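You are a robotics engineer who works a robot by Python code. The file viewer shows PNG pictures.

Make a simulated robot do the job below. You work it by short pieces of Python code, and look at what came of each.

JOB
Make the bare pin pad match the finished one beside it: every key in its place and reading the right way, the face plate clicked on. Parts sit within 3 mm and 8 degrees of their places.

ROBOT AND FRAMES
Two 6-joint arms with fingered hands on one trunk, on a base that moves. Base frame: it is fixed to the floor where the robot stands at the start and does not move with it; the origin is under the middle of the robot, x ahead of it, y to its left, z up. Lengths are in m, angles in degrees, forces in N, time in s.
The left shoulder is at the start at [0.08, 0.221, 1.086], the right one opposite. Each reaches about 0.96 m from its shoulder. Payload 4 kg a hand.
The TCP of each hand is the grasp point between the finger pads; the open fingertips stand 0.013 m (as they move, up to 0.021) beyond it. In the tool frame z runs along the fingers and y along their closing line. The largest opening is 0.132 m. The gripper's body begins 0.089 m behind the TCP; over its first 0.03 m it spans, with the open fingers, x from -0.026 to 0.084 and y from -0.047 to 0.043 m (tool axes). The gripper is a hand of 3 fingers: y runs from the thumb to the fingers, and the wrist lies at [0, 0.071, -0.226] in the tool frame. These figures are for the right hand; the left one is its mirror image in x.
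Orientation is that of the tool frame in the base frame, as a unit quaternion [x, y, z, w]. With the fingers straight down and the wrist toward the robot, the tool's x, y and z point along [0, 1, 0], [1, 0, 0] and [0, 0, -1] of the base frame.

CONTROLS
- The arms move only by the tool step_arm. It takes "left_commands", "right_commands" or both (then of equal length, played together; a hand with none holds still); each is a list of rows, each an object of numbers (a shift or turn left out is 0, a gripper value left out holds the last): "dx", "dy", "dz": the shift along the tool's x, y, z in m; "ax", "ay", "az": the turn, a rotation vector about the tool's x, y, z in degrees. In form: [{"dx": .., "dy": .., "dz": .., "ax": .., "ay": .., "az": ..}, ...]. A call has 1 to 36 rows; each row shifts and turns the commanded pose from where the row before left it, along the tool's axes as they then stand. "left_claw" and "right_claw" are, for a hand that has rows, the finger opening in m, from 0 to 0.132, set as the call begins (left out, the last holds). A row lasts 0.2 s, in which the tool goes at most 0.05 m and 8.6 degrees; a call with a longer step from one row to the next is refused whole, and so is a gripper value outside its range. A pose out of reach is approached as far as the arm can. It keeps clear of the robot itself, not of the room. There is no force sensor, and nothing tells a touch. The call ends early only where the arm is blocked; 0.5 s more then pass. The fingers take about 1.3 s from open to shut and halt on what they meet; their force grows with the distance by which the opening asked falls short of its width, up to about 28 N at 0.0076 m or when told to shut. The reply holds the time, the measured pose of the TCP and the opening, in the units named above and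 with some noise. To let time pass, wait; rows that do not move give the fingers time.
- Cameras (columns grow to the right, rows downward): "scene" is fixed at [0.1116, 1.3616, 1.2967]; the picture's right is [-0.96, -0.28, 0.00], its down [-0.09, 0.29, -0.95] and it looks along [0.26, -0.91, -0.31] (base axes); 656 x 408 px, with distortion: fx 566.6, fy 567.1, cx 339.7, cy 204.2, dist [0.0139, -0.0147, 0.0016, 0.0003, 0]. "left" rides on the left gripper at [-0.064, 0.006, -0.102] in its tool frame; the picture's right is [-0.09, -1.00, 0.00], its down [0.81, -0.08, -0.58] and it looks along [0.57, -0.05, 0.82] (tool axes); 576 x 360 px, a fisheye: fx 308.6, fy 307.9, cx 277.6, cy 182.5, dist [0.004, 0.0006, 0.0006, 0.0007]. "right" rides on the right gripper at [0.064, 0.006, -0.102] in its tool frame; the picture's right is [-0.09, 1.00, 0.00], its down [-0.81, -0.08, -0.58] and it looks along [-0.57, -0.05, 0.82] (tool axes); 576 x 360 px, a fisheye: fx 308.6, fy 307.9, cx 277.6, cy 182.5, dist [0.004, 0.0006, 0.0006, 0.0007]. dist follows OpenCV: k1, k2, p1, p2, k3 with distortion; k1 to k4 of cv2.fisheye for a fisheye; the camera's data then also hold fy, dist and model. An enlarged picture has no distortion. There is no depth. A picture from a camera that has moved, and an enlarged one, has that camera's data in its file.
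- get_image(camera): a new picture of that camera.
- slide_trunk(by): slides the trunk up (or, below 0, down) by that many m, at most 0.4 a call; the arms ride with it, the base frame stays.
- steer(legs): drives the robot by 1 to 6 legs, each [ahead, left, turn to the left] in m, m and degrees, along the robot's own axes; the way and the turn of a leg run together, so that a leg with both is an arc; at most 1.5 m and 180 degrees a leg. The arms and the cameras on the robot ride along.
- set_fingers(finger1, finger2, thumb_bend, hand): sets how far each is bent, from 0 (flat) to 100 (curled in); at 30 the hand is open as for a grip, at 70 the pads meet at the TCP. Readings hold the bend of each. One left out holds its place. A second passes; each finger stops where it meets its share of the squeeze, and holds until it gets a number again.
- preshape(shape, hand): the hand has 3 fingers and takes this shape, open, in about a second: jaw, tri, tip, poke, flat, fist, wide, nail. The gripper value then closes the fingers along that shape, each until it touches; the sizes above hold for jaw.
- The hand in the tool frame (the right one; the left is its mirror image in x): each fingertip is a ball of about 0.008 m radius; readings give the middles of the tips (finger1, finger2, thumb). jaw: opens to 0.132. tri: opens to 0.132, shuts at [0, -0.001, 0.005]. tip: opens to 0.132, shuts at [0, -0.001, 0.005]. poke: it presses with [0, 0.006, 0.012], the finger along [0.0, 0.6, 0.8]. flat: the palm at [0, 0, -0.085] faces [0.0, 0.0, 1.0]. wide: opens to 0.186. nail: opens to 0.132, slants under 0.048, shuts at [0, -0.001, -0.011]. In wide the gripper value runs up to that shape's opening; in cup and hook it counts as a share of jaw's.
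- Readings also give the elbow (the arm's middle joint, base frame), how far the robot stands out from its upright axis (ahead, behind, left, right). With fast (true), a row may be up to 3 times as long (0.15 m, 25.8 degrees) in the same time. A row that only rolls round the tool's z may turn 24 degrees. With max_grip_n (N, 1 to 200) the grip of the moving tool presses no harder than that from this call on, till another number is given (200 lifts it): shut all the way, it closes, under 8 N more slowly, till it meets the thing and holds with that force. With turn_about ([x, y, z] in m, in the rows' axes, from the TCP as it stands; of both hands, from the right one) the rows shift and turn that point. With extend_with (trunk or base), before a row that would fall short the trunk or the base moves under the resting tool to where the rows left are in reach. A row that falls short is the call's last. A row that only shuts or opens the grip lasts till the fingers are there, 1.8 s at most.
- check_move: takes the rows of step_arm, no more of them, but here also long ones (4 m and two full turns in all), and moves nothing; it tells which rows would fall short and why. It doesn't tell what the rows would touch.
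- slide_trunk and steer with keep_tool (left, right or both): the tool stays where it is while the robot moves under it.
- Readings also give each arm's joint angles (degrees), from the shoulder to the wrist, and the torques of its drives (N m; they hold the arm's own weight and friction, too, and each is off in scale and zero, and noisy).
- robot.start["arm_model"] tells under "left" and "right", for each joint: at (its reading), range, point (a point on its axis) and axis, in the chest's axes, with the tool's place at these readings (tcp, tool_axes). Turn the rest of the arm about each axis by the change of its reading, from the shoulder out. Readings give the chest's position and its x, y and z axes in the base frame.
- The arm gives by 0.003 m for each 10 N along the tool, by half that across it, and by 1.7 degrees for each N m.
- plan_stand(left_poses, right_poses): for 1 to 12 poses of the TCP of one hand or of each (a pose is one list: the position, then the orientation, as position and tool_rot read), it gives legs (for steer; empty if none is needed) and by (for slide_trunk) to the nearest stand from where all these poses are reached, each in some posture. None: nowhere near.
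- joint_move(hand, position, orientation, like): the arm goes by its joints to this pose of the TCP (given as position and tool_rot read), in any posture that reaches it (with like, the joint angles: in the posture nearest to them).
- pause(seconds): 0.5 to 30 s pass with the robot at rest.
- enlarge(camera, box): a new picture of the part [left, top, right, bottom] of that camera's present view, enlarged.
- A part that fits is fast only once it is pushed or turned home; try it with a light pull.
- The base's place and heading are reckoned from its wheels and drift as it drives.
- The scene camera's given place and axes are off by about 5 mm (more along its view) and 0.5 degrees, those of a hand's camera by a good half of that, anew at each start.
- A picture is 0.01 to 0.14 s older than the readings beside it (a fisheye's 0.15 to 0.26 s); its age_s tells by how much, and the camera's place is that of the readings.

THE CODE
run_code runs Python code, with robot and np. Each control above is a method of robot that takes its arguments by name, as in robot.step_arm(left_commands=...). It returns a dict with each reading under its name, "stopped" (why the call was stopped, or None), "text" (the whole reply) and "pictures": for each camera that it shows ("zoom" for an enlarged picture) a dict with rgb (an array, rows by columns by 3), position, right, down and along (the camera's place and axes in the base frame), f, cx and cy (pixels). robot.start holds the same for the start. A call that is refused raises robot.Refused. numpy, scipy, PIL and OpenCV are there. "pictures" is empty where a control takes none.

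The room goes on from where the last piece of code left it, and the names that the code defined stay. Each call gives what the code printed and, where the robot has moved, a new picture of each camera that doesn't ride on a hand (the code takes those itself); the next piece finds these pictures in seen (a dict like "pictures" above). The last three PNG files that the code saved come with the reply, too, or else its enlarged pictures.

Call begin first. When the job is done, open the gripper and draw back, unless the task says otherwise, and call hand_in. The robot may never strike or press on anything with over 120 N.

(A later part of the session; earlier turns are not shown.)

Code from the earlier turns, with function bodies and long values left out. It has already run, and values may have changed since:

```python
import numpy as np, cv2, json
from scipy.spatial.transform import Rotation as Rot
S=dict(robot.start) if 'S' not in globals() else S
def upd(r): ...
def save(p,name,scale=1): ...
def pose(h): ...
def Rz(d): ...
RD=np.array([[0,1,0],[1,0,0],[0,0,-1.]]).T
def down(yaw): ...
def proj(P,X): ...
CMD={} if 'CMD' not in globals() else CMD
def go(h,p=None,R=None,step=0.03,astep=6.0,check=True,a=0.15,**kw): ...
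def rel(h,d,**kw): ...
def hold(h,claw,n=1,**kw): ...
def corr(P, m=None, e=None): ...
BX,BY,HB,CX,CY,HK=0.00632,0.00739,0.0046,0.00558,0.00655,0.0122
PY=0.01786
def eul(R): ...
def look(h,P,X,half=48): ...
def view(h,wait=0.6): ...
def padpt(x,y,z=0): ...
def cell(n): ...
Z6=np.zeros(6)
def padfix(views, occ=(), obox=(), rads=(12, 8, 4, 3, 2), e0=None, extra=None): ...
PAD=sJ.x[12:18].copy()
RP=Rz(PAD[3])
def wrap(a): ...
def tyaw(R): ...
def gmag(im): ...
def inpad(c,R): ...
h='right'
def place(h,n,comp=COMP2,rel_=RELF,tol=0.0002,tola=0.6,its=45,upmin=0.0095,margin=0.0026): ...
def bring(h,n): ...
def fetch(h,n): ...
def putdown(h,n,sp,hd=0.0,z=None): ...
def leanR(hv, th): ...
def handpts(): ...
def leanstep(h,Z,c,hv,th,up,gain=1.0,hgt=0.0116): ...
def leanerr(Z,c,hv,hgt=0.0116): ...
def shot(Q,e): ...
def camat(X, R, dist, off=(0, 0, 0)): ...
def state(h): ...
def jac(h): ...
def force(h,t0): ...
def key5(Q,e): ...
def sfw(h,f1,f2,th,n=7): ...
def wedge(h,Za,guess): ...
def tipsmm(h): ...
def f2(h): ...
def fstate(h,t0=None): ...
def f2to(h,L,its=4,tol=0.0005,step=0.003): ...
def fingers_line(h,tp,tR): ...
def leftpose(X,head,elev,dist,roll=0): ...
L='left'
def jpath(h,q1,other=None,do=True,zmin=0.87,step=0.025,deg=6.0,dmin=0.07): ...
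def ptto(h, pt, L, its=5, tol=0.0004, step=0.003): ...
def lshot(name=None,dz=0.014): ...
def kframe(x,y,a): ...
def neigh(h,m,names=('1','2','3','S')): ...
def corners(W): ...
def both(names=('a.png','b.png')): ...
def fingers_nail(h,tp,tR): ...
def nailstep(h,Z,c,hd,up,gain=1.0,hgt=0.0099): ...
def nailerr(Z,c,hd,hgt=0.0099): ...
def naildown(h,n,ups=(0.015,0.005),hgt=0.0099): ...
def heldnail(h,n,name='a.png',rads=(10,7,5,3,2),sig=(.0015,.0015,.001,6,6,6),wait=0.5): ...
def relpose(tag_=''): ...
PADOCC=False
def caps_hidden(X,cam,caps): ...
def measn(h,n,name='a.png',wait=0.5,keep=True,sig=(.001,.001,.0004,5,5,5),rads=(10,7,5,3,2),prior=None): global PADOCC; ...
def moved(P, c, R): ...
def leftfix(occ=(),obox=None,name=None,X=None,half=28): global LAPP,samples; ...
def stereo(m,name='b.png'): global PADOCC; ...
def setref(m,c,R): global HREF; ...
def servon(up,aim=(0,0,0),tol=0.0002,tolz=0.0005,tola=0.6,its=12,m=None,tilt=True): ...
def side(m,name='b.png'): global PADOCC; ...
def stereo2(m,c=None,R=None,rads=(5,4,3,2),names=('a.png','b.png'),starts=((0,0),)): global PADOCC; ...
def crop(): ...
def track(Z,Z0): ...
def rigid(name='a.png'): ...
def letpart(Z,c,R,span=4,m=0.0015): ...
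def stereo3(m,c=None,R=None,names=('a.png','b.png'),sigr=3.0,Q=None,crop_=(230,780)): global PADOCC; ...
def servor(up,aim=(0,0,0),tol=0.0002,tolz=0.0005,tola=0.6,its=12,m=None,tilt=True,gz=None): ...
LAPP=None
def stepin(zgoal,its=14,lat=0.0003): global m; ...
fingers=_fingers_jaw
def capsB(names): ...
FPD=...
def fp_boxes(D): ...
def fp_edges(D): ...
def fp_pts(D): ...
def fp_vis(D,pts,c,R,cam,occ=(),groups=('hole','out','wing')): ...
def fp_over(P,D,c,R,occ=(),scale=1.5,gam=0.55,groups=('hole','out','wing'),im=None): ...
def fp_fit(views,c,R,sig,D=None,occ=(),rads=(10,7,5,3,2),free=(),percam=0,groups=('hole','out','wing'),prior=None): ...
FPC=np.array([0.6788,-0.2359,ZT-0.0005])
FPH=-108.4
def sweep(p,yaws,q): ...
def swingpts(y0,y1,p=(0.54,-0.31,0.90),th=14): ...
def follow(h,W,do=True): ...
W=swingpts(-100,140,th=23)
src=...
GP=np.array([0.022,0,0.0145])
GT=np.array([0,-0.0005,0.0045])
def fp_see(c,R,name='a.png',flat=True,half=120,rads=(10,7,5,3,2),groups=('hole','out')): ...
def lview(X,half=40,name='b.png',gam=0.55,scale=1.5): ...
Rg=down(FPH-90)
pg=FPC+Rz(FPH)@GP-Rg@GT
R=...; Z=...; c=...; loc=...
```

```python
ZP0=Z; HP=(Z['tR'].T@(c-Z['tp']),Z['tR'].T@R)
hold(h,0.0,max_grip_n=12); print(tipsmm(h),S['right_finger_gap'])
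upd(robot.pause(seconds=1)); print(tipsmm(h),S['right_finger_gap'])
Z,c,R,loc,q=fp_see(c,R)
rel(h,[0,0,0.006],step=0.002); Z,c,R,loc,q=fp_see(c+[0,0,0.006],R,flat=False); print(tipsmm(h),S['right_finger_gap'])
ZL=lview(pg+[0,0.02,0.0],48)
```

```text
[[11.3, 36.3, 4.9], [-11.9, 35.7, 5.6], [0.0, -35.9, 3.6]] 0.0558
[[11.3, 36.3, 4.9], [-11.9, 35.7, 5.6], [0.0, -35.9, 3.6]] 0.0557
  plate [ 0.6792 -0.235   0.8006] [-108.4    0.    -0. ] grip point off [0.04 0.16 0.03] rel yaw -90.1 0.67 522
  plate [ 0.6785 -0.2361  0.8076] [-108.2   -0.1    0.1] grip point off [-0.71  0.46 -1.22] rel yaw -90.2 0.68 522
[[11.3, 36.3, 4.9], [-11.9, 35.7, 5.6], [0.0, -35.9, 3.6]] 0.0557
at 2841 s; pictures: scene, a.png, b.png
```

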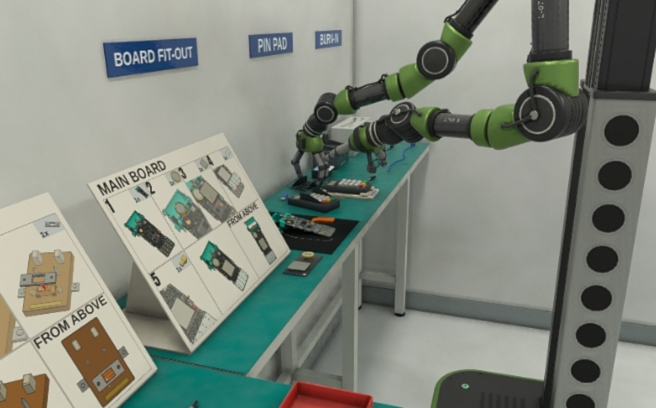

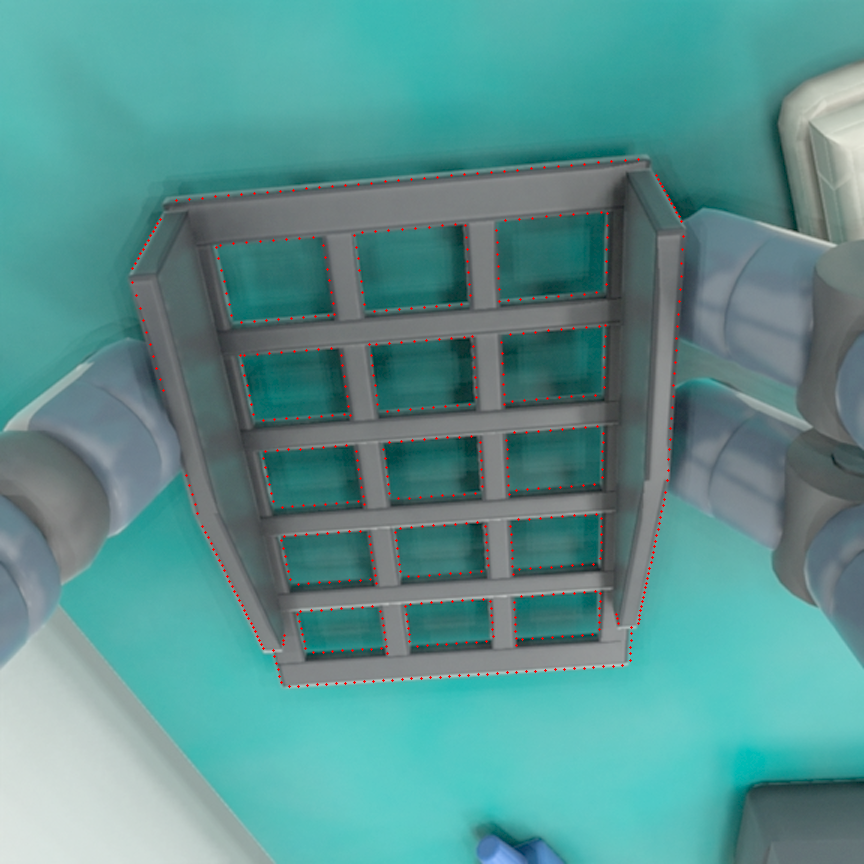

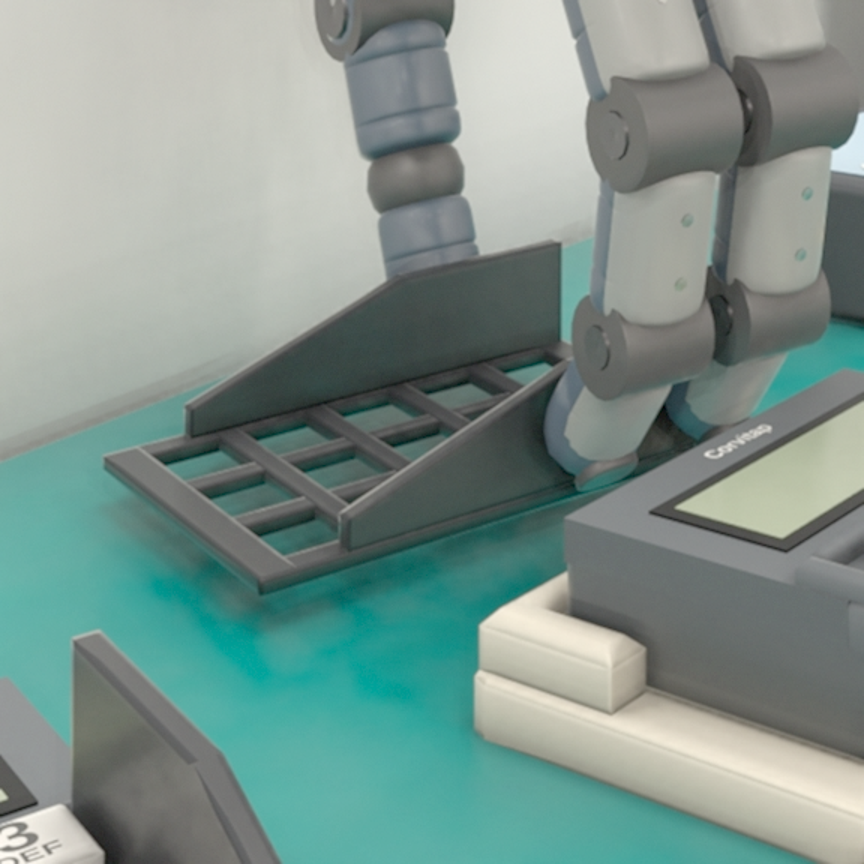

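```python
HP=(Z['tR'].T@(c-Z['tp']),Z['tR'].T@R); print(HP[0]*1e3)
rel(h,[0.002,0,0.03],step=0.006); rel(h,[0,0,0.905-CMD[h][0][2]],step=0.012)
go(h,np.array([0.54,-0.31,0.905]),down(140),step=0.012,astep=3)
def held():
    tp,tR=pose(h); return fp_see(tp+tR@HP[0],tR@HP[1],flat=False,rads=(8,5,3,2))
Z,c,R,loc,q=held()
W=swingpts(140,-91.4,p=(0.54,-0.31,0.905),th=24); W=[w for w in W]
if follow(h,W,False): follow(h,W)
Z,c,R,loc,q=held(); print(S['right_joint angles'],tipsmm(h),S['right_finger_gap'])
```

```text
[-21.2117  -0.0031  17.9066]
  plate [ 0.5542 -0.2944  0.887 ] [-129.9   -1.1    0.7] grip point off [-1.01  0.4  -1.98] rel yaw -90.1 0.77 522
joints lo [   2.    4.    0.   76.  -40. -111. -141.] hi [ 19.  15.   0.  91.  39. -62.  76.]
joints lo [   2.    4.    0.   76.  -40. -111. -141.] hi [ 19.  15.   0.  91.  39. -62.  76.]
  plate [ 0.5187 -0.3102  0.8854] [-1.1 -2.5  0.1] grip point off [-0.95  0.46 -1.66] rel yaw -90.1 0.75 522
[19.5, 15.0, 0.0, 77.1, 38.9, -101.8, 75.9] [[11.3, 36.3, 4.9], [-11.9, 35.7, 5.6], [0.0, -35.9, 3.6]] 0.0557
at 2858 s; pictures: scene, a.png
```

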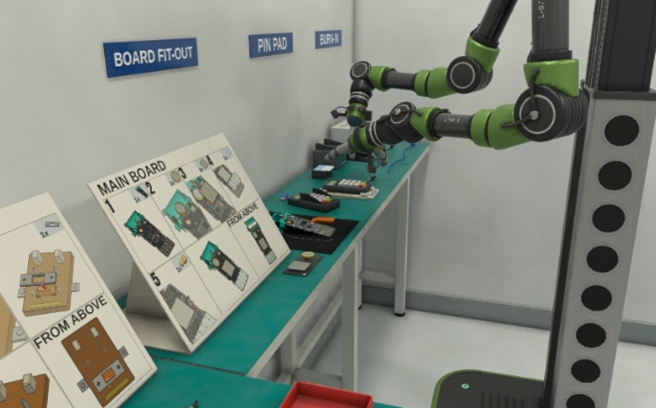

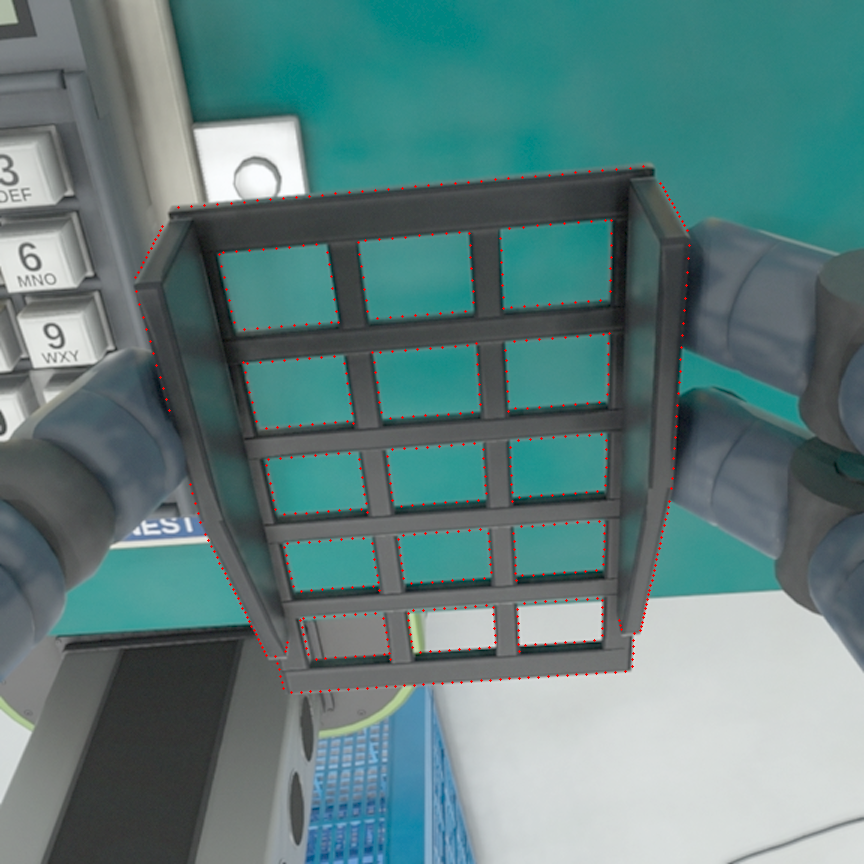

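```python
ZL=lview(c+[0,0,0.008],52); occ=fingers(h,Z['tp'],Z['tR'])
c2,R2,q=fp_fit([Z,ZL],c,R,np.array([.002,.002,.002,3,3,3]),occ=occ,percam=0.0015,rads=(8,5,4,3,2),free=('L','W','t','hx','hy','wi','wo','H','x1','x2','x3','h3'))
print(c2+q['off'][0]-c,eul(R2),q['inl'],q['n'],q['off']*1e3,{k:round(float(v)*1e3,2) for k,v in q['D'].items()})
save(fp_over(Z,q['D'],c2+q['off'][0],R2,occ),'a.png'); save(fp_over(ZL,q['D'],c2+q['off'][1],R2,occ)[::-1,::-1],'b.png')
```

```text
[-0.0002  0.     -0.0007] [-1.1171 -2.3877  0.3754] 0.82 909 [[-0.5803  0.0768 -0.285 ]
 [ 0.8147 -0.128   0.055 ]] {'L': 43.33, 'W': 29.81, 't': 3.05, 'hx': 6.43, 'hy': 7.17, 'wi': 26.88, 'wo': 29.79, 'H': 21.61, 'x1': 42.71, 'x2': 9.91, 'x3': -29.74, 'h3': 7.78}
at 2858 s; pictures: scene, a.png, b.png
```

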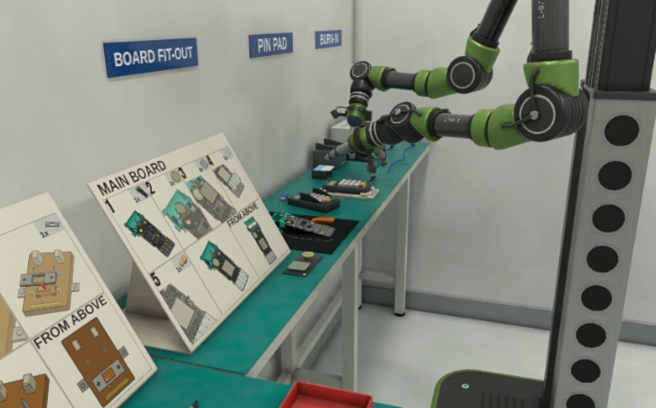

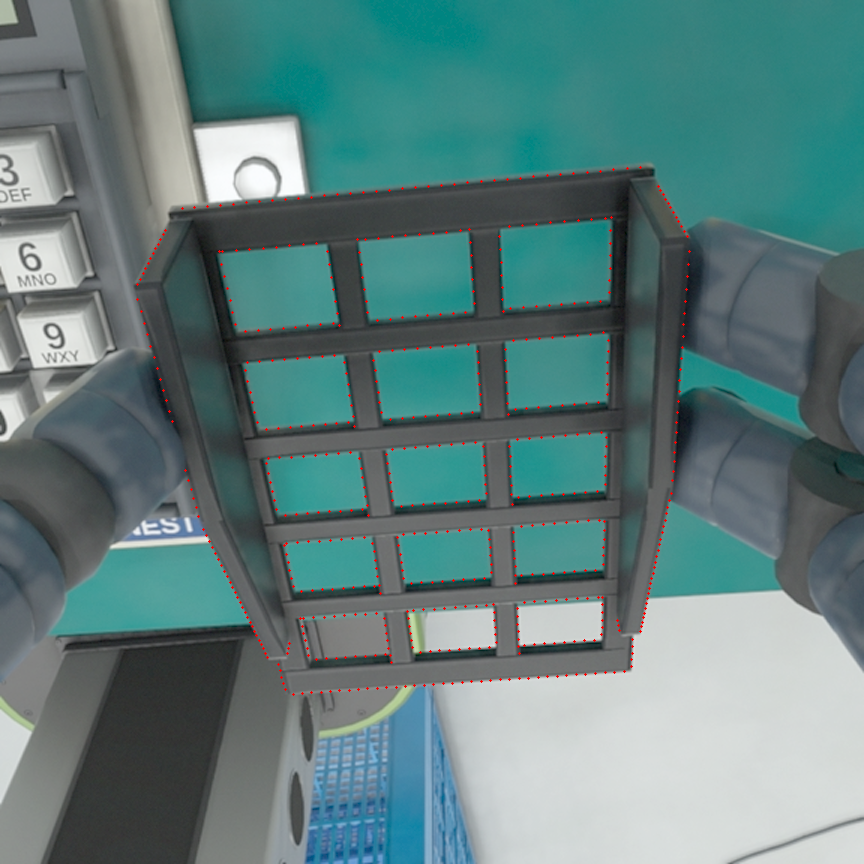

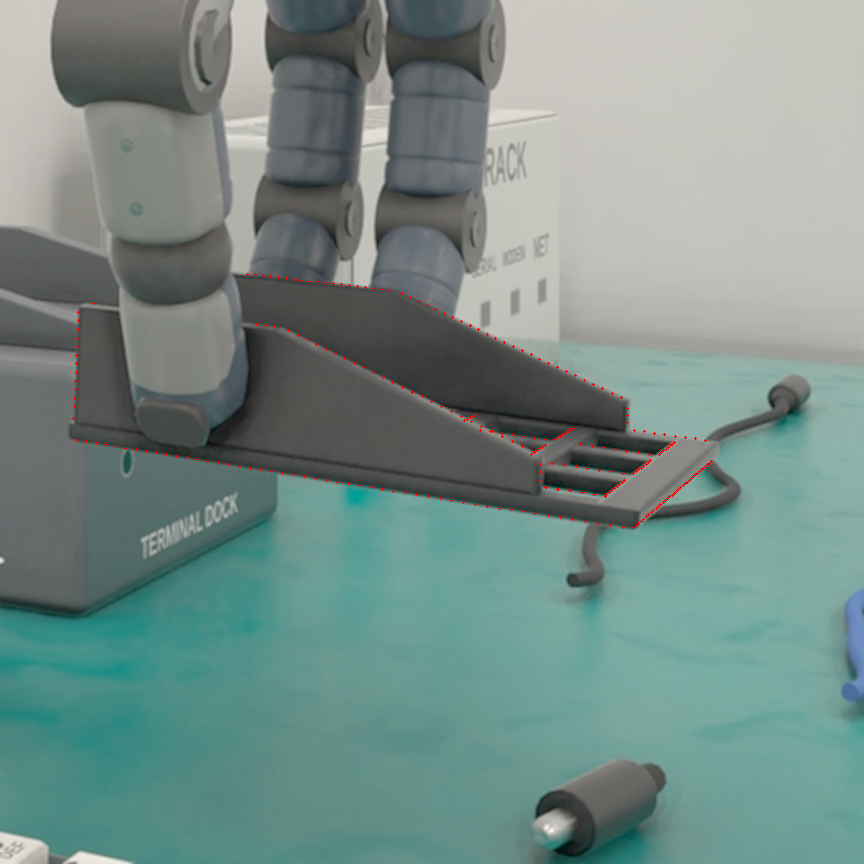

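```python
FPD.update(q['D']); c,R,q=fp_fit([Z],c2+q['off'][0],R2,np.array([.002,.002,.002,3,3,3]),occ=occ,rads=(4,3,2)); HP=(Z['tR'].T@(c-Z['tp']),Z['tR'].T@R); print(HP[0]*1e3,eul(R),q['inl'])
src='''
def fp_meas(name='a.png',rads=(6,4,3,2)):
    global HP,PADOCC
    P=view(h,0.5); c=P['tp']+P['tR']@HP[0]; R=P['tR']@HP[1]; occ=fingers(h,P['tp'],P['tR'])
    V=[look(h,P,c+R@np.array([0.008,0,0.004]),120)]
    for L_,half in ((padpt(0.062,0,0.0065),85),(padpt(-0.065,0,-0.0136),70)):
        u,v=proj(P,L_)[0]
        if -20<v<380 and 0<u<576: V.append(look(h,P,L_,half))
    e,qp=padfix(V,occ,[([(-0.0435,0.0435,-0.03,0.03,0,0.003)]+fp_boxes(FPD)[10:],c,R)]); Z=corr(V[0],Z6,e); tp,tR=Z['tp'],Z['tR']; occ=fingers(h,tp,tR)
    PADOCC=False
    c,R,q=fp_fit([Z],tp+tR@HP[0],tR@HP[1],np.array([.001,.001,.001,2,2,2]),occ=occ,rads=rads); HP=(tR.T@(c-tp),tR.T@R); lp,Rp=inpad(c,R)
    if name:
        im=fp_over(Z,FPD,c,R,occ,gam=0.7)
        for k in '123456789SC':
            for dy in ((0,) if k not in 'SC' else (-PY,0,PY)):
                X=cell(k)+[0,dy,HK]+np.array([[a*CX,b*CY,0] for a,b in ((1,1),(1,-1),(-1,-1),(-1,1))])
                for u,v in (proj(Z,PAD[:3]+X@RP.T)+0.5)*1.5-0.5: cv2.circle(im,(int(round(u)),int(round(v))),2,(0,255,255),-1)
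        save(im,name)
    print('  plate',(lp*1e3).round(2),eul(Rp).round(2),q['inl'],q['n'],'| in tool',(HP[0]*1e3).round(2),eul(RD@HP[1]).round(1),'| pad',qp['inl'],qp['n'],qp['sd'],'lag',(RP.T@(CMD[h][0]-tp)*1e3).round(1))
    return dict(Z=Z,c=c,R=R,d=lp,ypr=eul(Rp),q=q,qp=qp,P=P,e=e)
def fp_servo(z,tol=0.0004,tolz=0.0008,tola=0.3,its=10,m=None,aim=(0,0),Raim=np.eye(3)):
    for it in range(its+1):
        if m is None: m=fp_meas()
        assert m['q']['inl']>0.4 and m['qp']['inl']>0.5 and m['qp']['n']>40
        c,R,Z=m['c'],m['R'],m['Z']; err=PAD[:3]+RP@np.array([aim[0],aim[1],z])-c; rv=Rot.from_matrix(RP@Raim@R.T).as_rotvec(); a=np.abs(np.degrees(rv))
        if (np.abs(RP.T@err)[:2].max()<tol and abs(err[2])<tolz and a[2]<tola and a[:2].max()<0.7) or it==its: return m,it<its
        g=1.0 if np.linalg.norm(err)>0.002 else 0.55; rv=np.where(a>[0.4,0.4,0.15],rv*0.8,0); dR=Rot.from_rotvec(rv).as_matrix()
        go(h,CMD[h][0]+g*err+(c-Z['tp'])-dR@(c-Z['tp']),dR@CMD[h][1],step=0.002,a=0,check=False); m=None
'''
open('lib23.py','a').write(src); exec(src)
Rt=RP@HP[1].T; pt=PAD[:3]+[0,0,0.024]-Rt@HP[0]
go(h,np.r_[pt[:2],0.895],Rt,step=0.012,astep=2); go(h,pt,Rt,step=0.006)
m=fp_meas(); ZL=lview(PAD[:3]+[0,0,0.02],56)
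```

```text
[-21.0081  -0.099   18.2436] [-1.1364 -2.5257  0.2427] 0.84
  plate [ 0.48 -0.33 23.54] [-0.04  0.16 -0.01] 0.71 639 | in tool [-21.01  -0.08  18.21] [90.1 -0.8  0.5] | pad 1.0 194 [0.08 0.09 0.18] lag [-0.5  0.2  0.5]
at 2863 s; pictures: scene, a.png, b.png
```

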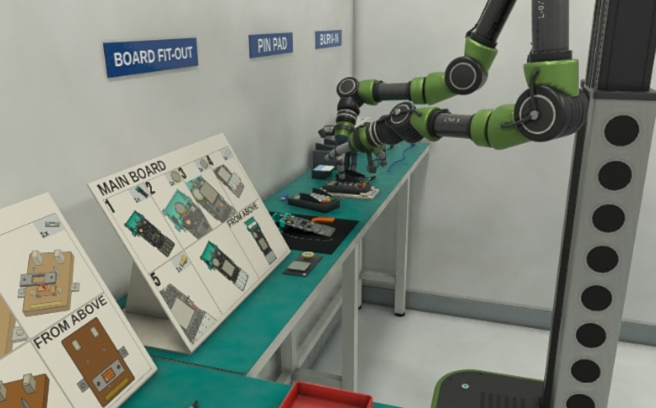

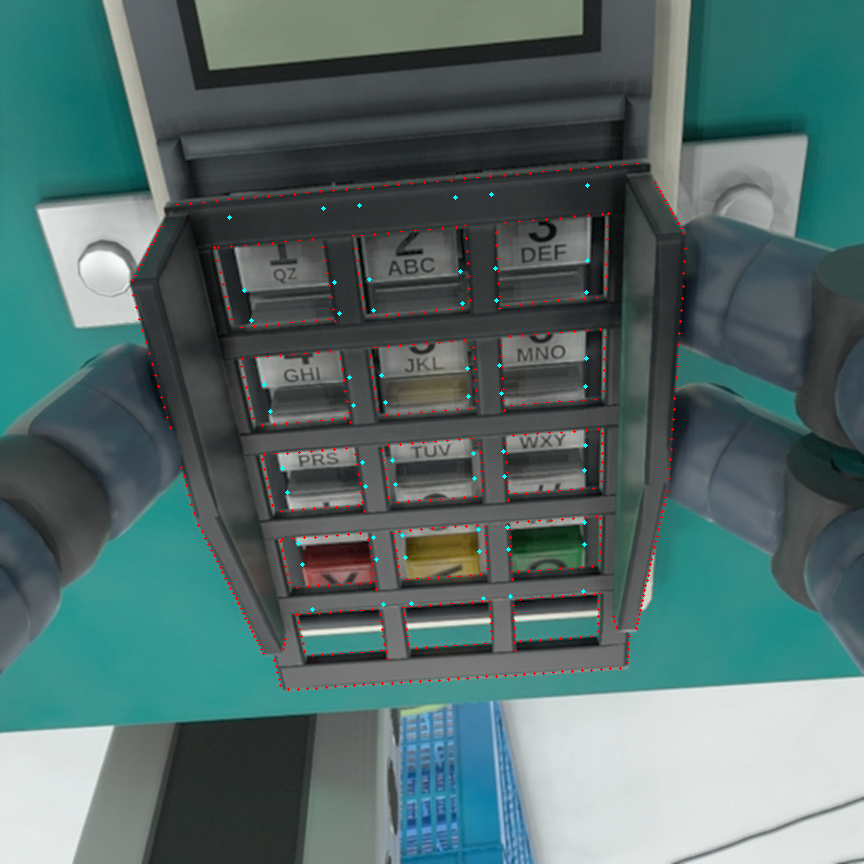

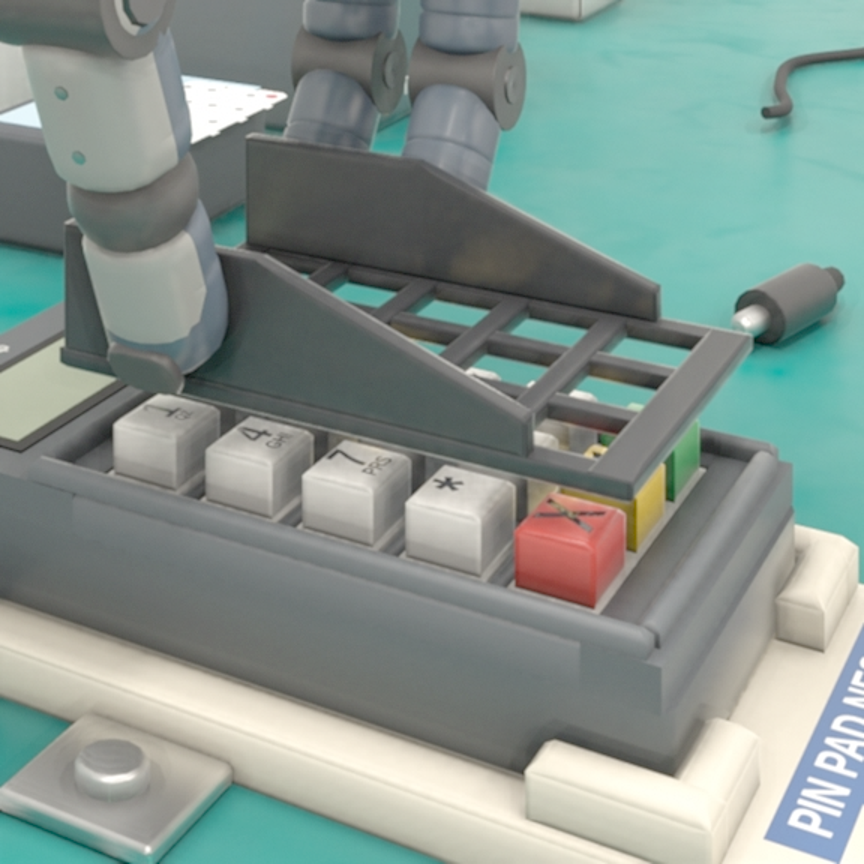

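```python
src='''
def fp_side(m,name='b.png'):
    Z=m['Z']; occ=fingers(h,Z['tp'],Z['tR']); PB=[(-0.0435,0.0435,-0.03,0.03,0,0.003)]+fp_boxes(FPD)[10:]
    Q,ql,im=leftfix(occ,(PB,m['c'],m['R']),X=PAD[:3]+[0,0,0.016],half=36)
    c,R,q=fp_fit([Z,Q],m['c'],m['R'],np.array([.001,.001,.001,2,2,2]),occ=occ,rads=(5,3,2)); lp,Rp=inpad(c,R)
    print('  stereo',(lp*1e3).round(2),eul(Rp).round(2),q['inl'],q['n'],'left',ql['inl'],ql['n'],(LAPP*1e3).round(1))
    im=cv2.resize((255*(Q['rgb']/255.)**0.55).astype(np.uint8),None,fx=2,fy=2,interpolation=cv2.INTER_CUBIC)
    save(fp_over(Q,FPD,c,R,occ,scale=2,im=im)[::-1,::-1],name); return c,R
'''
open('lib23.py','a').write(src); exec(src)
fp_side(m)
m,ok=fp_servo(0.0155,m=m,tol=0.0005); fp_side(m)
```

```text
stereo [-0.17 -0.08 22.56] [ 0.11  0.51 -0.16] 0.58 1034 left 0.74 476 [-0.1 -1.5  0.4]
  plate [ 0.72  0.47 16.02] [ 0.02  0.51 -0.14] 0.65 638 | in tool [-20.59  -0.02  18.15] [90.2 -0.4  0.4] | pad 1.0 196 [0.06 0.08 0.16] lag [-0.8 -0.3 -0. ]
  plate [ 0.98 -0.01 15.06] [-0.02 -0.11  0.36] 0.59 638 | in tool [-20.7   -0.12  18.21] [90.1 -0.6  0.7] | pad 1.0 198 [0.06 0.08 0.16] lag [-1.6  0.1  0.6]
  plate [ 0.65  0.44 15.23] [0.02 0.01 0.37] 0.61 638 | in tool [-20.63  -0.11  18.17] [90.1 -0.5  0.7] | pad 1.0 198 [0.06 0.08 0.16] lag [-1.7 -0.4  0.7]
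  plate [-0.4  -0.39 15.39] [ 0.05 -0.05  0.49] 0.63 639 | in tool [-20.75  -0.17  18.24] [90.2 -0.5  0.9] | pad 1.0 196 [0.06 0.08 0.16] lag [-1.2  0.2  0.6]
  stereo [-1.02 -0.23 14.67] [0.05 0.13 0.12] 0.58 1042 left 1.0 25 [-0.2 -1.2 -0. ]
at 2869 s; pictures: scene, a.png, b.png
```

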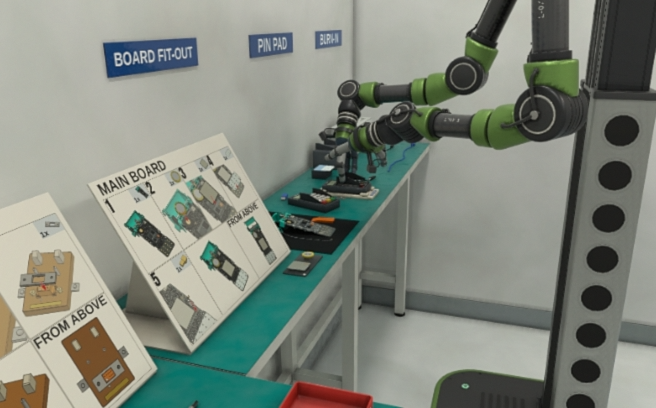

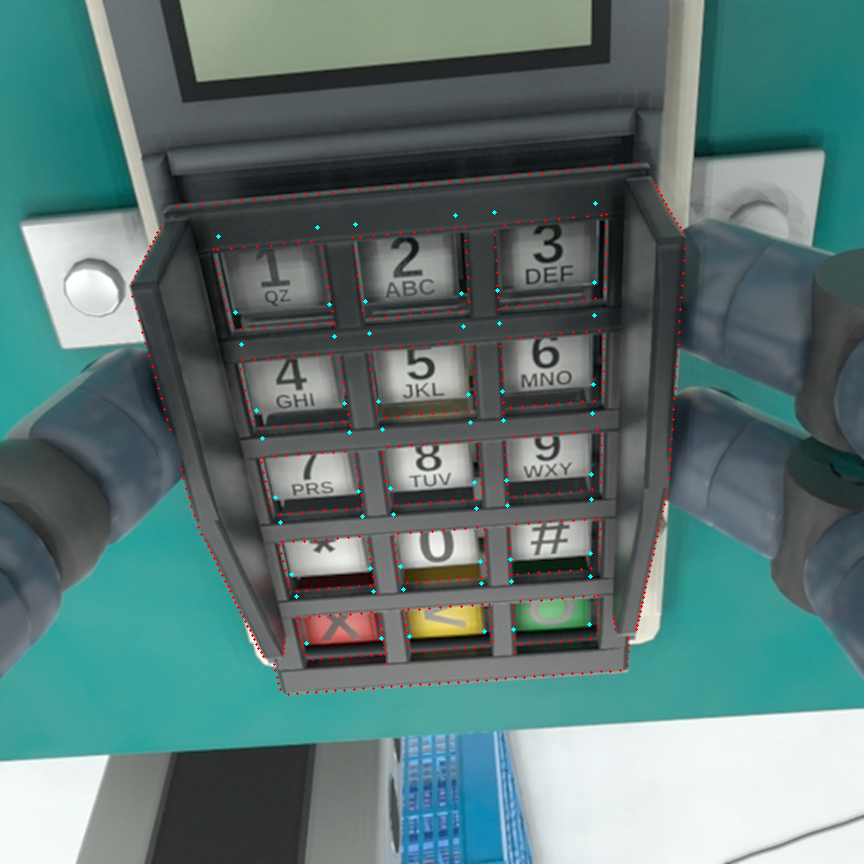

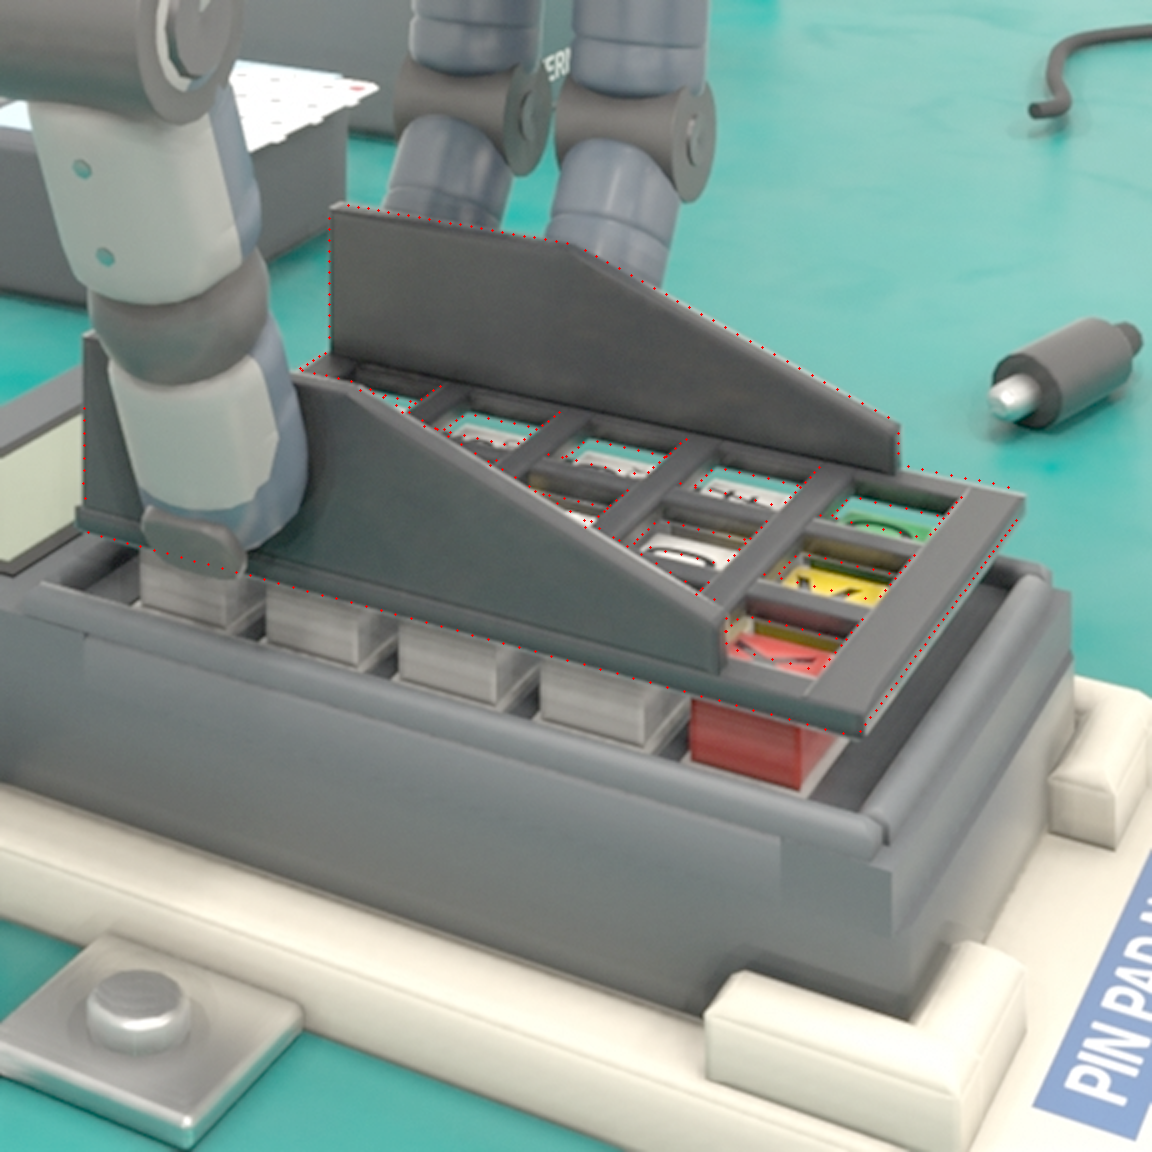

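```python
AIM=(0.0003,-0.0001)
m,ok=fp_servo(0.0148,m=m,tol=0.0003,aim=AIM,its=8); HP0=(HP[0].copy(),HP[1].copy()); t0=np.array(S[h+'_joint torques'])
def fp_down(zgoal,its=10,lat=0.00045,dz=0.001):
    global m
    for i in range(its):
        d=m['d']-np.r_[AIM,0]; cen=np.abs(d[:2]).max()<lat
        rel(h,RP@np.array([-0.45*d[0],-0.45*d[1],-dz if cen else 0]),step=0.002); m=fp_meas(); ch=eul(HP0[1].T@HP[1]); print('     grip change',((HP[0]-HP0[0])*1e3).round(2),ch.round(1),'F',force(h,t0).round(1))
        if np.abs(ch).max()>1.0 or abs(HP[0][2]-HP0[0][2])>0.0005 or m['d'][2]<zgoal: break
fp_down(0.0118); ZL=lview(PAD[:3]+[0,0,0.012],54)
```

```text
plate [ 0.62 -0.6  15.62] [ 0.05  0.04 -0.05] 0.65 638 | in tool [-20.65  -0.16  18.21] [90.2 -0.4  0.8] | pad 1.0 198 [0.06 0.08 0.16] lag [-1.7  0.6  0.1]
  plate [ 0.17 -0.21 15.68] [-0.04  0.03  0.04] 0.64 638 | in tool [-20.65  -0.19  18.18] [90.1 -0.4  0.9] | pad 1.0 196 [0.06 0.08 0.16] lag [-1.4  0.5 -0.4]
  plate [-0.11  0.18 14.77] [-0.04  0.1  -0.23] 0.59 638 | in tool [-20.59  -0.1   18.15] [90.1 -0.4  0.6] | pad 1.0 196 [0.06 0.08 0.16] lag [-1.   0.1  0.1]
  plate [ 0.65 -0.06 14.72] [ 0.02 -0.22 -0.13] 0.59 639 | in tool [-20.69  -0.14  18.2 ] [90.1 -0.7  0.7] | pad 1.0 198 [0.06 0.08 0.16] lag [-1.6  0.2  0.1]
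  plate [ 0.72 -0.04 14.83] [ 0.02 -0.19 -0.08] 0.6 639 | in tool [-20.69  -0.15  18.2 ] [90.1 -0.6  0.8] | pad 1.0 198 [0.06 0.08 0.16] lag [-1.9  0.1  0. ]
  plate [-0.07 -0.51 15.28] [ 0.02  0.02 -0.06] 0.62 638 | in tool [-20.7   -0.17  18.22] [90.1 -0.5  0.8] | pad 1.0 196 [0.06 0.08 0.16] lag [-1.4  0.6 -0.4]
  plate [ 0.54  0.2  14.36] [ 0.02 -0.15 -0.32] 0.51 638 | in tool [-20.69  -0.1   18.21] [90.1 -0.6  0.6] | pad 1.0 198 [0.06 0.08 0.16] lag [-1.8  0.   0.2]
  plate [ 0.76 -0.33 13.43] [ 0.1  -0.13  0.26] 0.63 639 | in tool [-20.52  -0.17  18.25] [90.2 -0.5  1.1] | pad 1.0 198 [0.06 0.08 0.16] lag [-1.9  0.5  0.1]
     grip change [ 0.18 -0.07  0.05] [0.1 0.1 0.5] F [-0.3 -0.3  0.2]
  plate [ 0.77 -0.24 13.41] [ 0.09 -0.13  0.24] 0.63 642 | in tool [-20.5   -0.25  18.28] [90.2 -0.5  1. ] | pad 1.0 198 [0.06 0.08 0.16] lag [-2.1  0.6  0.1]
     grip change [ 0.19 -0.15  0.07] [0.1 0.1 0.4] F [-0.2 -0.1  0. ]
  plate [ 0.14  0.46 12.5 ] [ 0.51  0.31 -0.67] 0.5 637 | in tool [-20.81  -0.47  18.35] [90.7 -0.1  0.2] | pad 1.0 198 [0.06 0.07 0.16] lag [-2.   0.2  0.9]
     grip change [-0.12 -0.37  0.14] [ 0.5  0.5 -0.4] F [-0.2 -0.7  0.8]
  plate [ 0.12  0.44 12.51] [ 0.51  0.3  -0.69] 0.51 637 | in tool [-20.81  -0.47  18.36] [90.7 -0.1  0.2] | pad 1.0 198 [0.06 0.07 0.16] lag [-1.9 -0.   0.9]
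     grip change [-0.12 -0.37  0.15] [ 0.5  0.5 -0.4] F [-0.2  0.2 -0.1]
  plate [ 0.13 -0.05 12.53] [ 0.42  0.34 -0.44] 0.59 637 | in tool [-20.82  -0.59  18.55] [90.5 -0.2  0.5] | pad 1.0 198 [0.06 0.07 0.16] lag [-1.8  0.3  0.7]
     grip change [-0.13 -0.49  0.34] [ 0.4  0.5 -0.1] F [-0.3 -0.3  0.4]
  plate [-0.34 -0.38 11.77] [ 0.15  0.64 -0.13] 0.57 637 | in tool [-21.28  -0.75  18.38] [90.3  0.2  0.7] | pad 1.0 198 [0.05 0.07 0.16] lag [-1.7  0.8  0.6]
     grip change [-0.59 -0.65  0.17] [0.1 0.8 0.1] F [0.  0.1 0.1]
at 2882 s; pictures: scene, a.png, b.png
```

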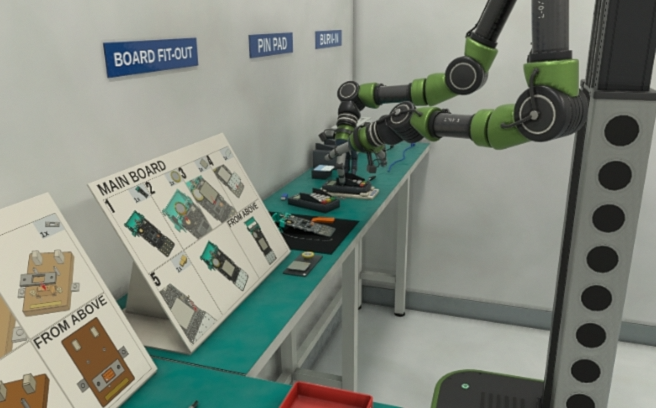

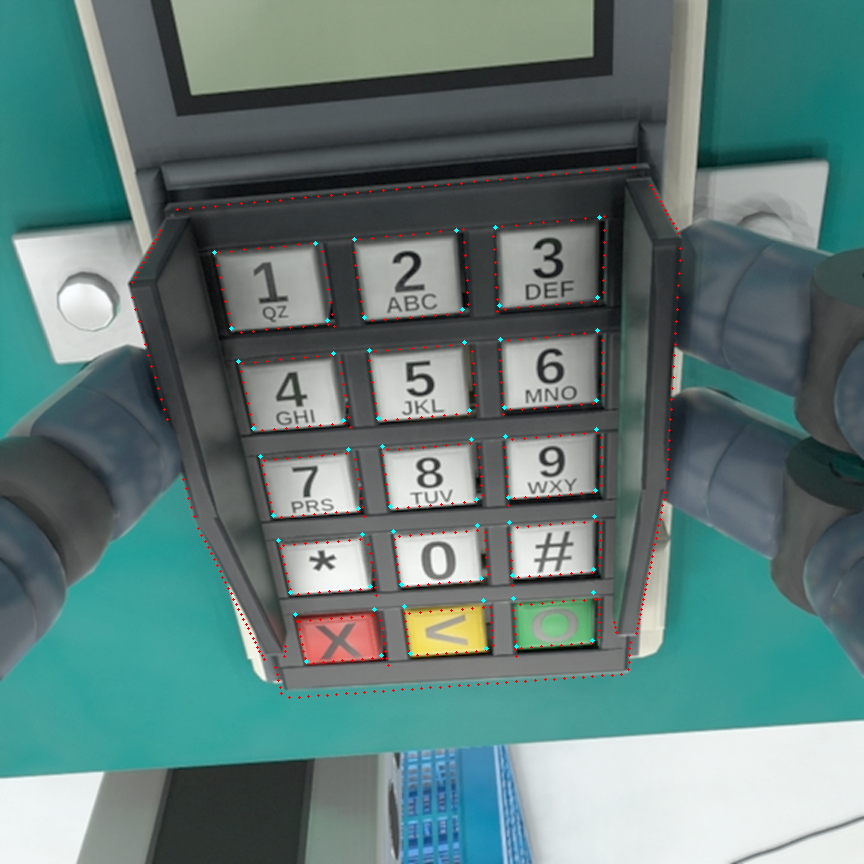

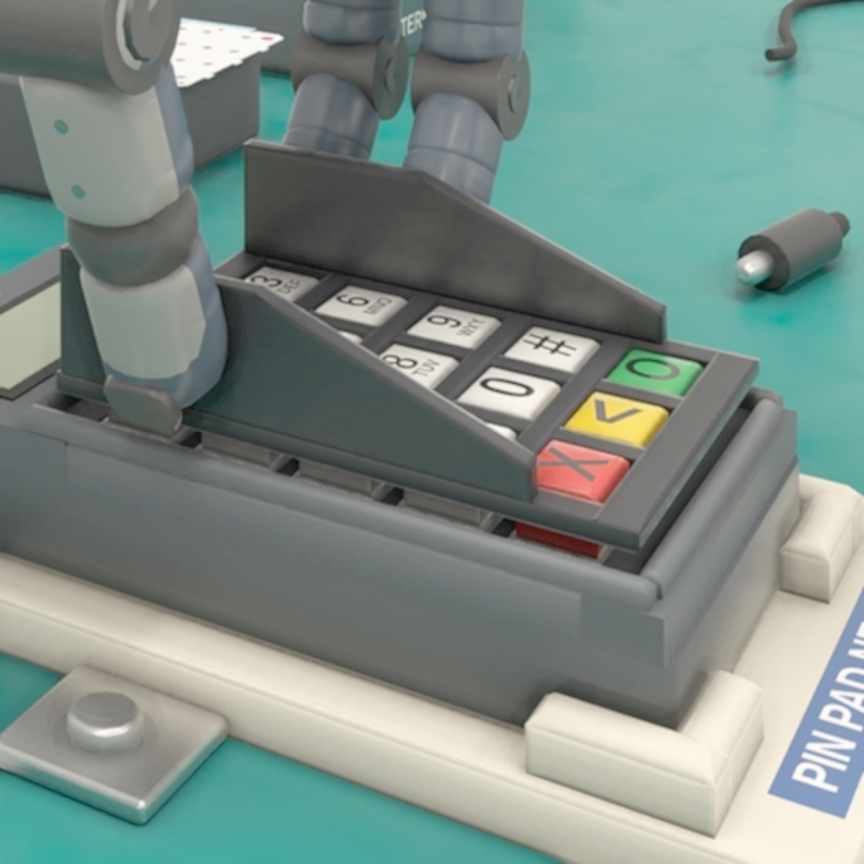

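```python
src='''
def fp_meas2(name='a.png'):
    P=view(h,0.5); c=P['tp']+P['tR']@HP0[0]; R=P['tR']@HP0[1]; occ=fingers(h,P['tp'],P['tR'])
    V=[look(h,P,c+R@np.array([0.008,0,0.004]),120)]
    for L_,half in ((padpt(0.062,0,0.0065),85),):
        V.append(look(h,P,L_,half))
    e,qp=padfix(V,occ,[([(-0.0435,0.0435,-0.03,0.03,0,0.003)]+fp_boxes(FPD)[10:],c,R)]); Z=corr(V[0],Z6,e); tp,tR=Z['tp'],Z['tR']
    c=tp+tR@HP0[0]; R=tR@HP0[1]; lp,Rp=inpad(c,R); tr=[]
    for (u0,v0,u1,v1) in ((80,140,140,215),(410,105,465,175),(165,405,215,468),(390,395,440,455)):
        if ZF0 is None: break
        a=gmag(np.asarray(ZF0['rgb']))[v0:v1,u0:u1]; b=gmag(np.asarray(Z['rgb']))[v0-12:v1+12,u0-12:u1+12]; r=cv2.matchTemplate(b,a,cv2.TM_CCOEFF_NORMED); _,mx,_,(x,y)=cv2.minMaxLoc(r); tr.append((x-12,y-12))
    if name: save(fp_over(Z,FPD,c,R,fingers(h,tp,tR),gam=0.6,groups=('out','wing')),name)
    F=RP.T@force(h,t0); print('  rigid',(lp*1e3).round(2),eul(Rp).round(1),'track',tr,'| pad',qp['inl'],'lag',(RP.T@(CMD[h][0]-tp)*1e3).round(1),'F',F.round(1),np.round(np.array(S[h+'_fingertips'])[:,2]*1e3,1))
    return dict(Z=Z,c=c,R=R,d=lp,ypr=eul(Rp),qp=qp,P=P,e=e,F=F,tr=tr)
'''
open('lib23.py','a').write(src); exec(src)
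ZF0=None; m=fp_meas2(); ZF0=m['Z']
for i in range(8):
    d=m['d']-np.r_[AIM,0]; cen=np.abs(d[:2]).max()<0.0005
    rel(h,RP@np.array([-0.45*d[0],-0.45*d[1],-0.0008 if cen else 0]),step=0.002); m=fp_meas2()
    if np.abs(m['tr']).max()>3 or m['F'][2]>3 or m['d'][2]<0.0085: break
ZL=lview(PAD[:3]+[0,0,0.012],54)
```

```text
rigid [ 0.23 -1.04 11.95] [ 0.  -0.2 -0.3] track [] | pad 1.0 lag [-1.7  0.8  0.6] F [-0.2 -0.1  0.8] [5.2 5.2 4.5]
  rigid [-0.07 -0.62 12.16] [ 0.  -0.2 -0.2] track [(1, -1), (1, 0), (1, 0), (1, -1)] | pad 1.0 lag [-1.4  0.8  0.4] F [-0.  -0.7  0.5] [5.2 5.2 4.5]
  rigid [-0.23 -0.4  12.2 ] [ 0.  -0.2 -0.2] track [(1, -1), (2, 0), (1, -1), (1, -1)] | pad 1.0 lag [-1.1  0.9  0.4] F [-0.1 -0.4  0.4] [5.2 5.2 4.5]
  rigid [ 0.67 -0.63 12.28] [ 0.  -0.2 -0.3] track [(1, -1), (1, 0), (1, 0), (1, 0)] | pad 1.0 lag [-1.7  1.2  0.3] F [-0.2 -0.1 -0. ] [5.2 5.2 4.5]
  rigid [ 0.41 -0.22 12.56] [ 0.  -0.2 -0.3] track [(0, 0), (2, 0), (2, 0), (2, -1)] | pad 1.0 lag [-1.6  1.   0. ] F [-0.6 -1.4  2.7] [5.2 5.2 4.5]
  rigid [ 0.06  0.18 11.72] [ 0.  -0.1 -0.3] track [(0, 1), (6, -1), (2, 0), (4, 0)] | pad 1.0 lag [-1.4  0.6  0.1] F [-0.1 -0.   0.4] [5.2 5.2 4.5]
at 2887 s; pictures: scene, a.png, b.png
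```

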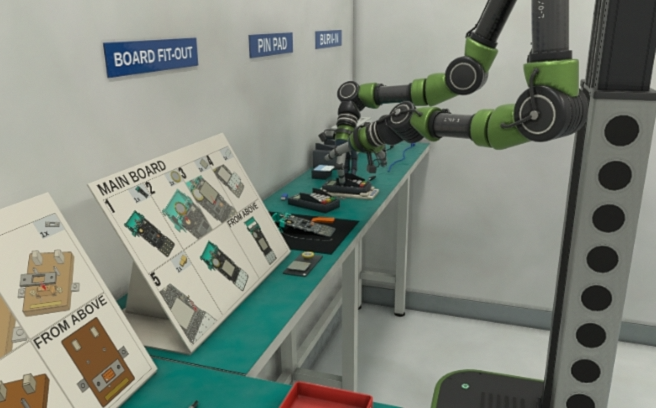

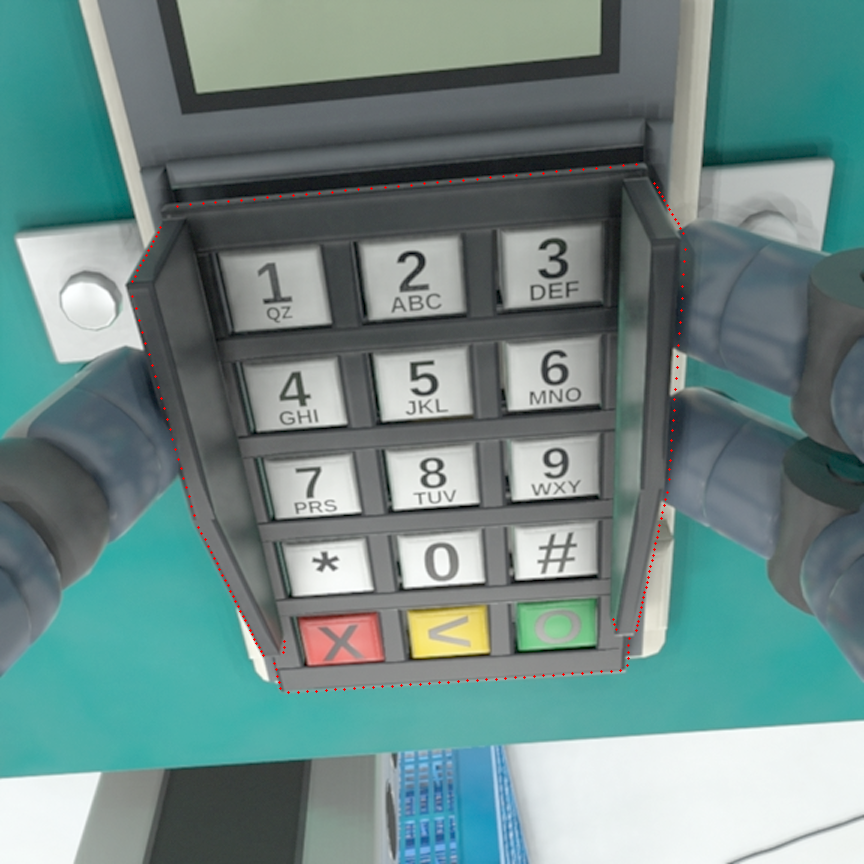

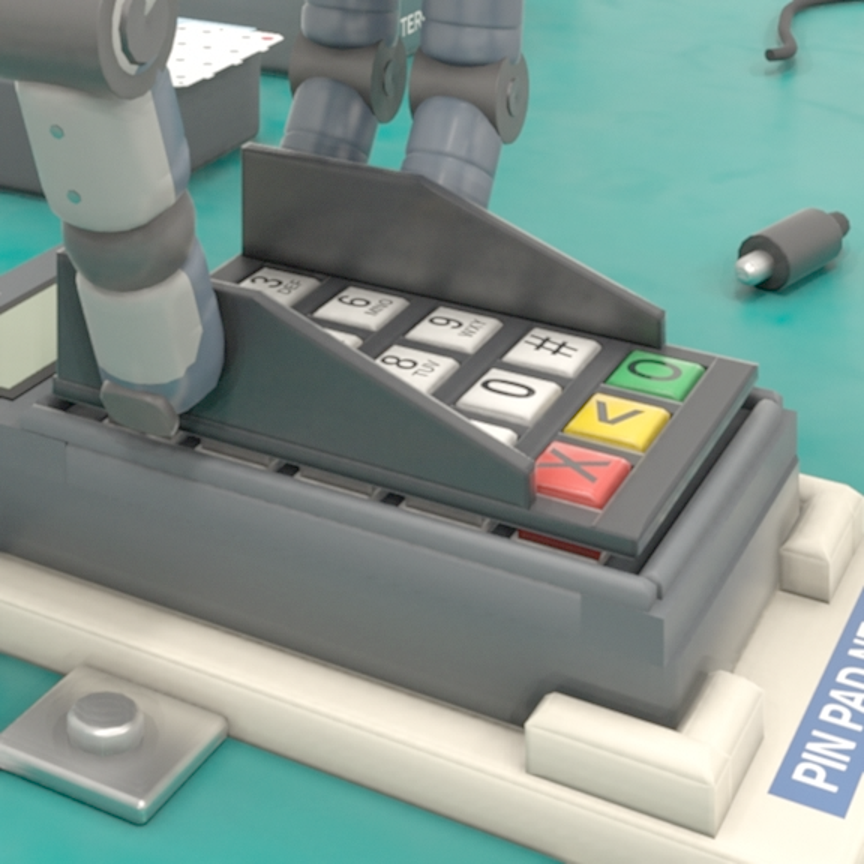

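```python
AIM=(0.0003,-0.00035)
for i in range(12):
    d=m['d']-np.r_[AIM,0]; cen=np.abs(d[:2]).max()<0.0006
    rel(h,RP@np.array([-0.4*d[0],-0.4*d[1],-0.0008 if cen else 0]),step=0.002); m=fp_meas2()
    if m['F'][2]>3.5 or m['d'][2]<0.0075: break
ZL=lview(PAD[:3]+[0,0,0.012],54)
```

```text
rigid [-0.19  0.05 10.41] [ 0.  -0.1 -0.2] track [(1, -1), (7, -1), (1, 1), (5, 2)] | pad 1.0 lag [-1.   0.6  0.6] F [-0.2 -0.   0.2] [5.2 5.2 4.5]
  rigid [0.52 0.45 9.4 ] [-0.  -0.2 -0.2] track [(1, -1), (0, 0), (4, 7), (7, 5)] | pad 1.0 lag [-1.5  0.1  0.8] F [-0.  -0.6  0.5] [5.2 5.2 4.5]
  rigid [0.5  0.01 8.58] [ 0.  -0.3 -0.3] track [(0, 0), (0, 0), (2, 8), (6, 8)] | pad 1.0 lag [-1.5  0.1  1.6] F [ 0.1 -1.2  0.5] [5.2 5.2 4.5]
  rigid [0.2  0.18 8.72] [ 0.  -0.3 -0.4] track [(1, 0), (1, 0), (3, 7), (7, 6)] | pad 1.0 lag [-1.3 -0.2  0.6] F [ 0.3 -1.1 -0.2] [5.2 5.2 3.4]
  rigid [ 0.18 -0.39  7.49] [-0.  -0.2 -0.3] track [(-1, 2), (0, 0), (0, 10), (6, 10)] | pad 1.0 lag [-1.3  0.2  1.1] F [ 0.2 -0.   1. ] [5.2 5.2 3.4]
at 2892 s; pictures: scene, a.png, b.png
```

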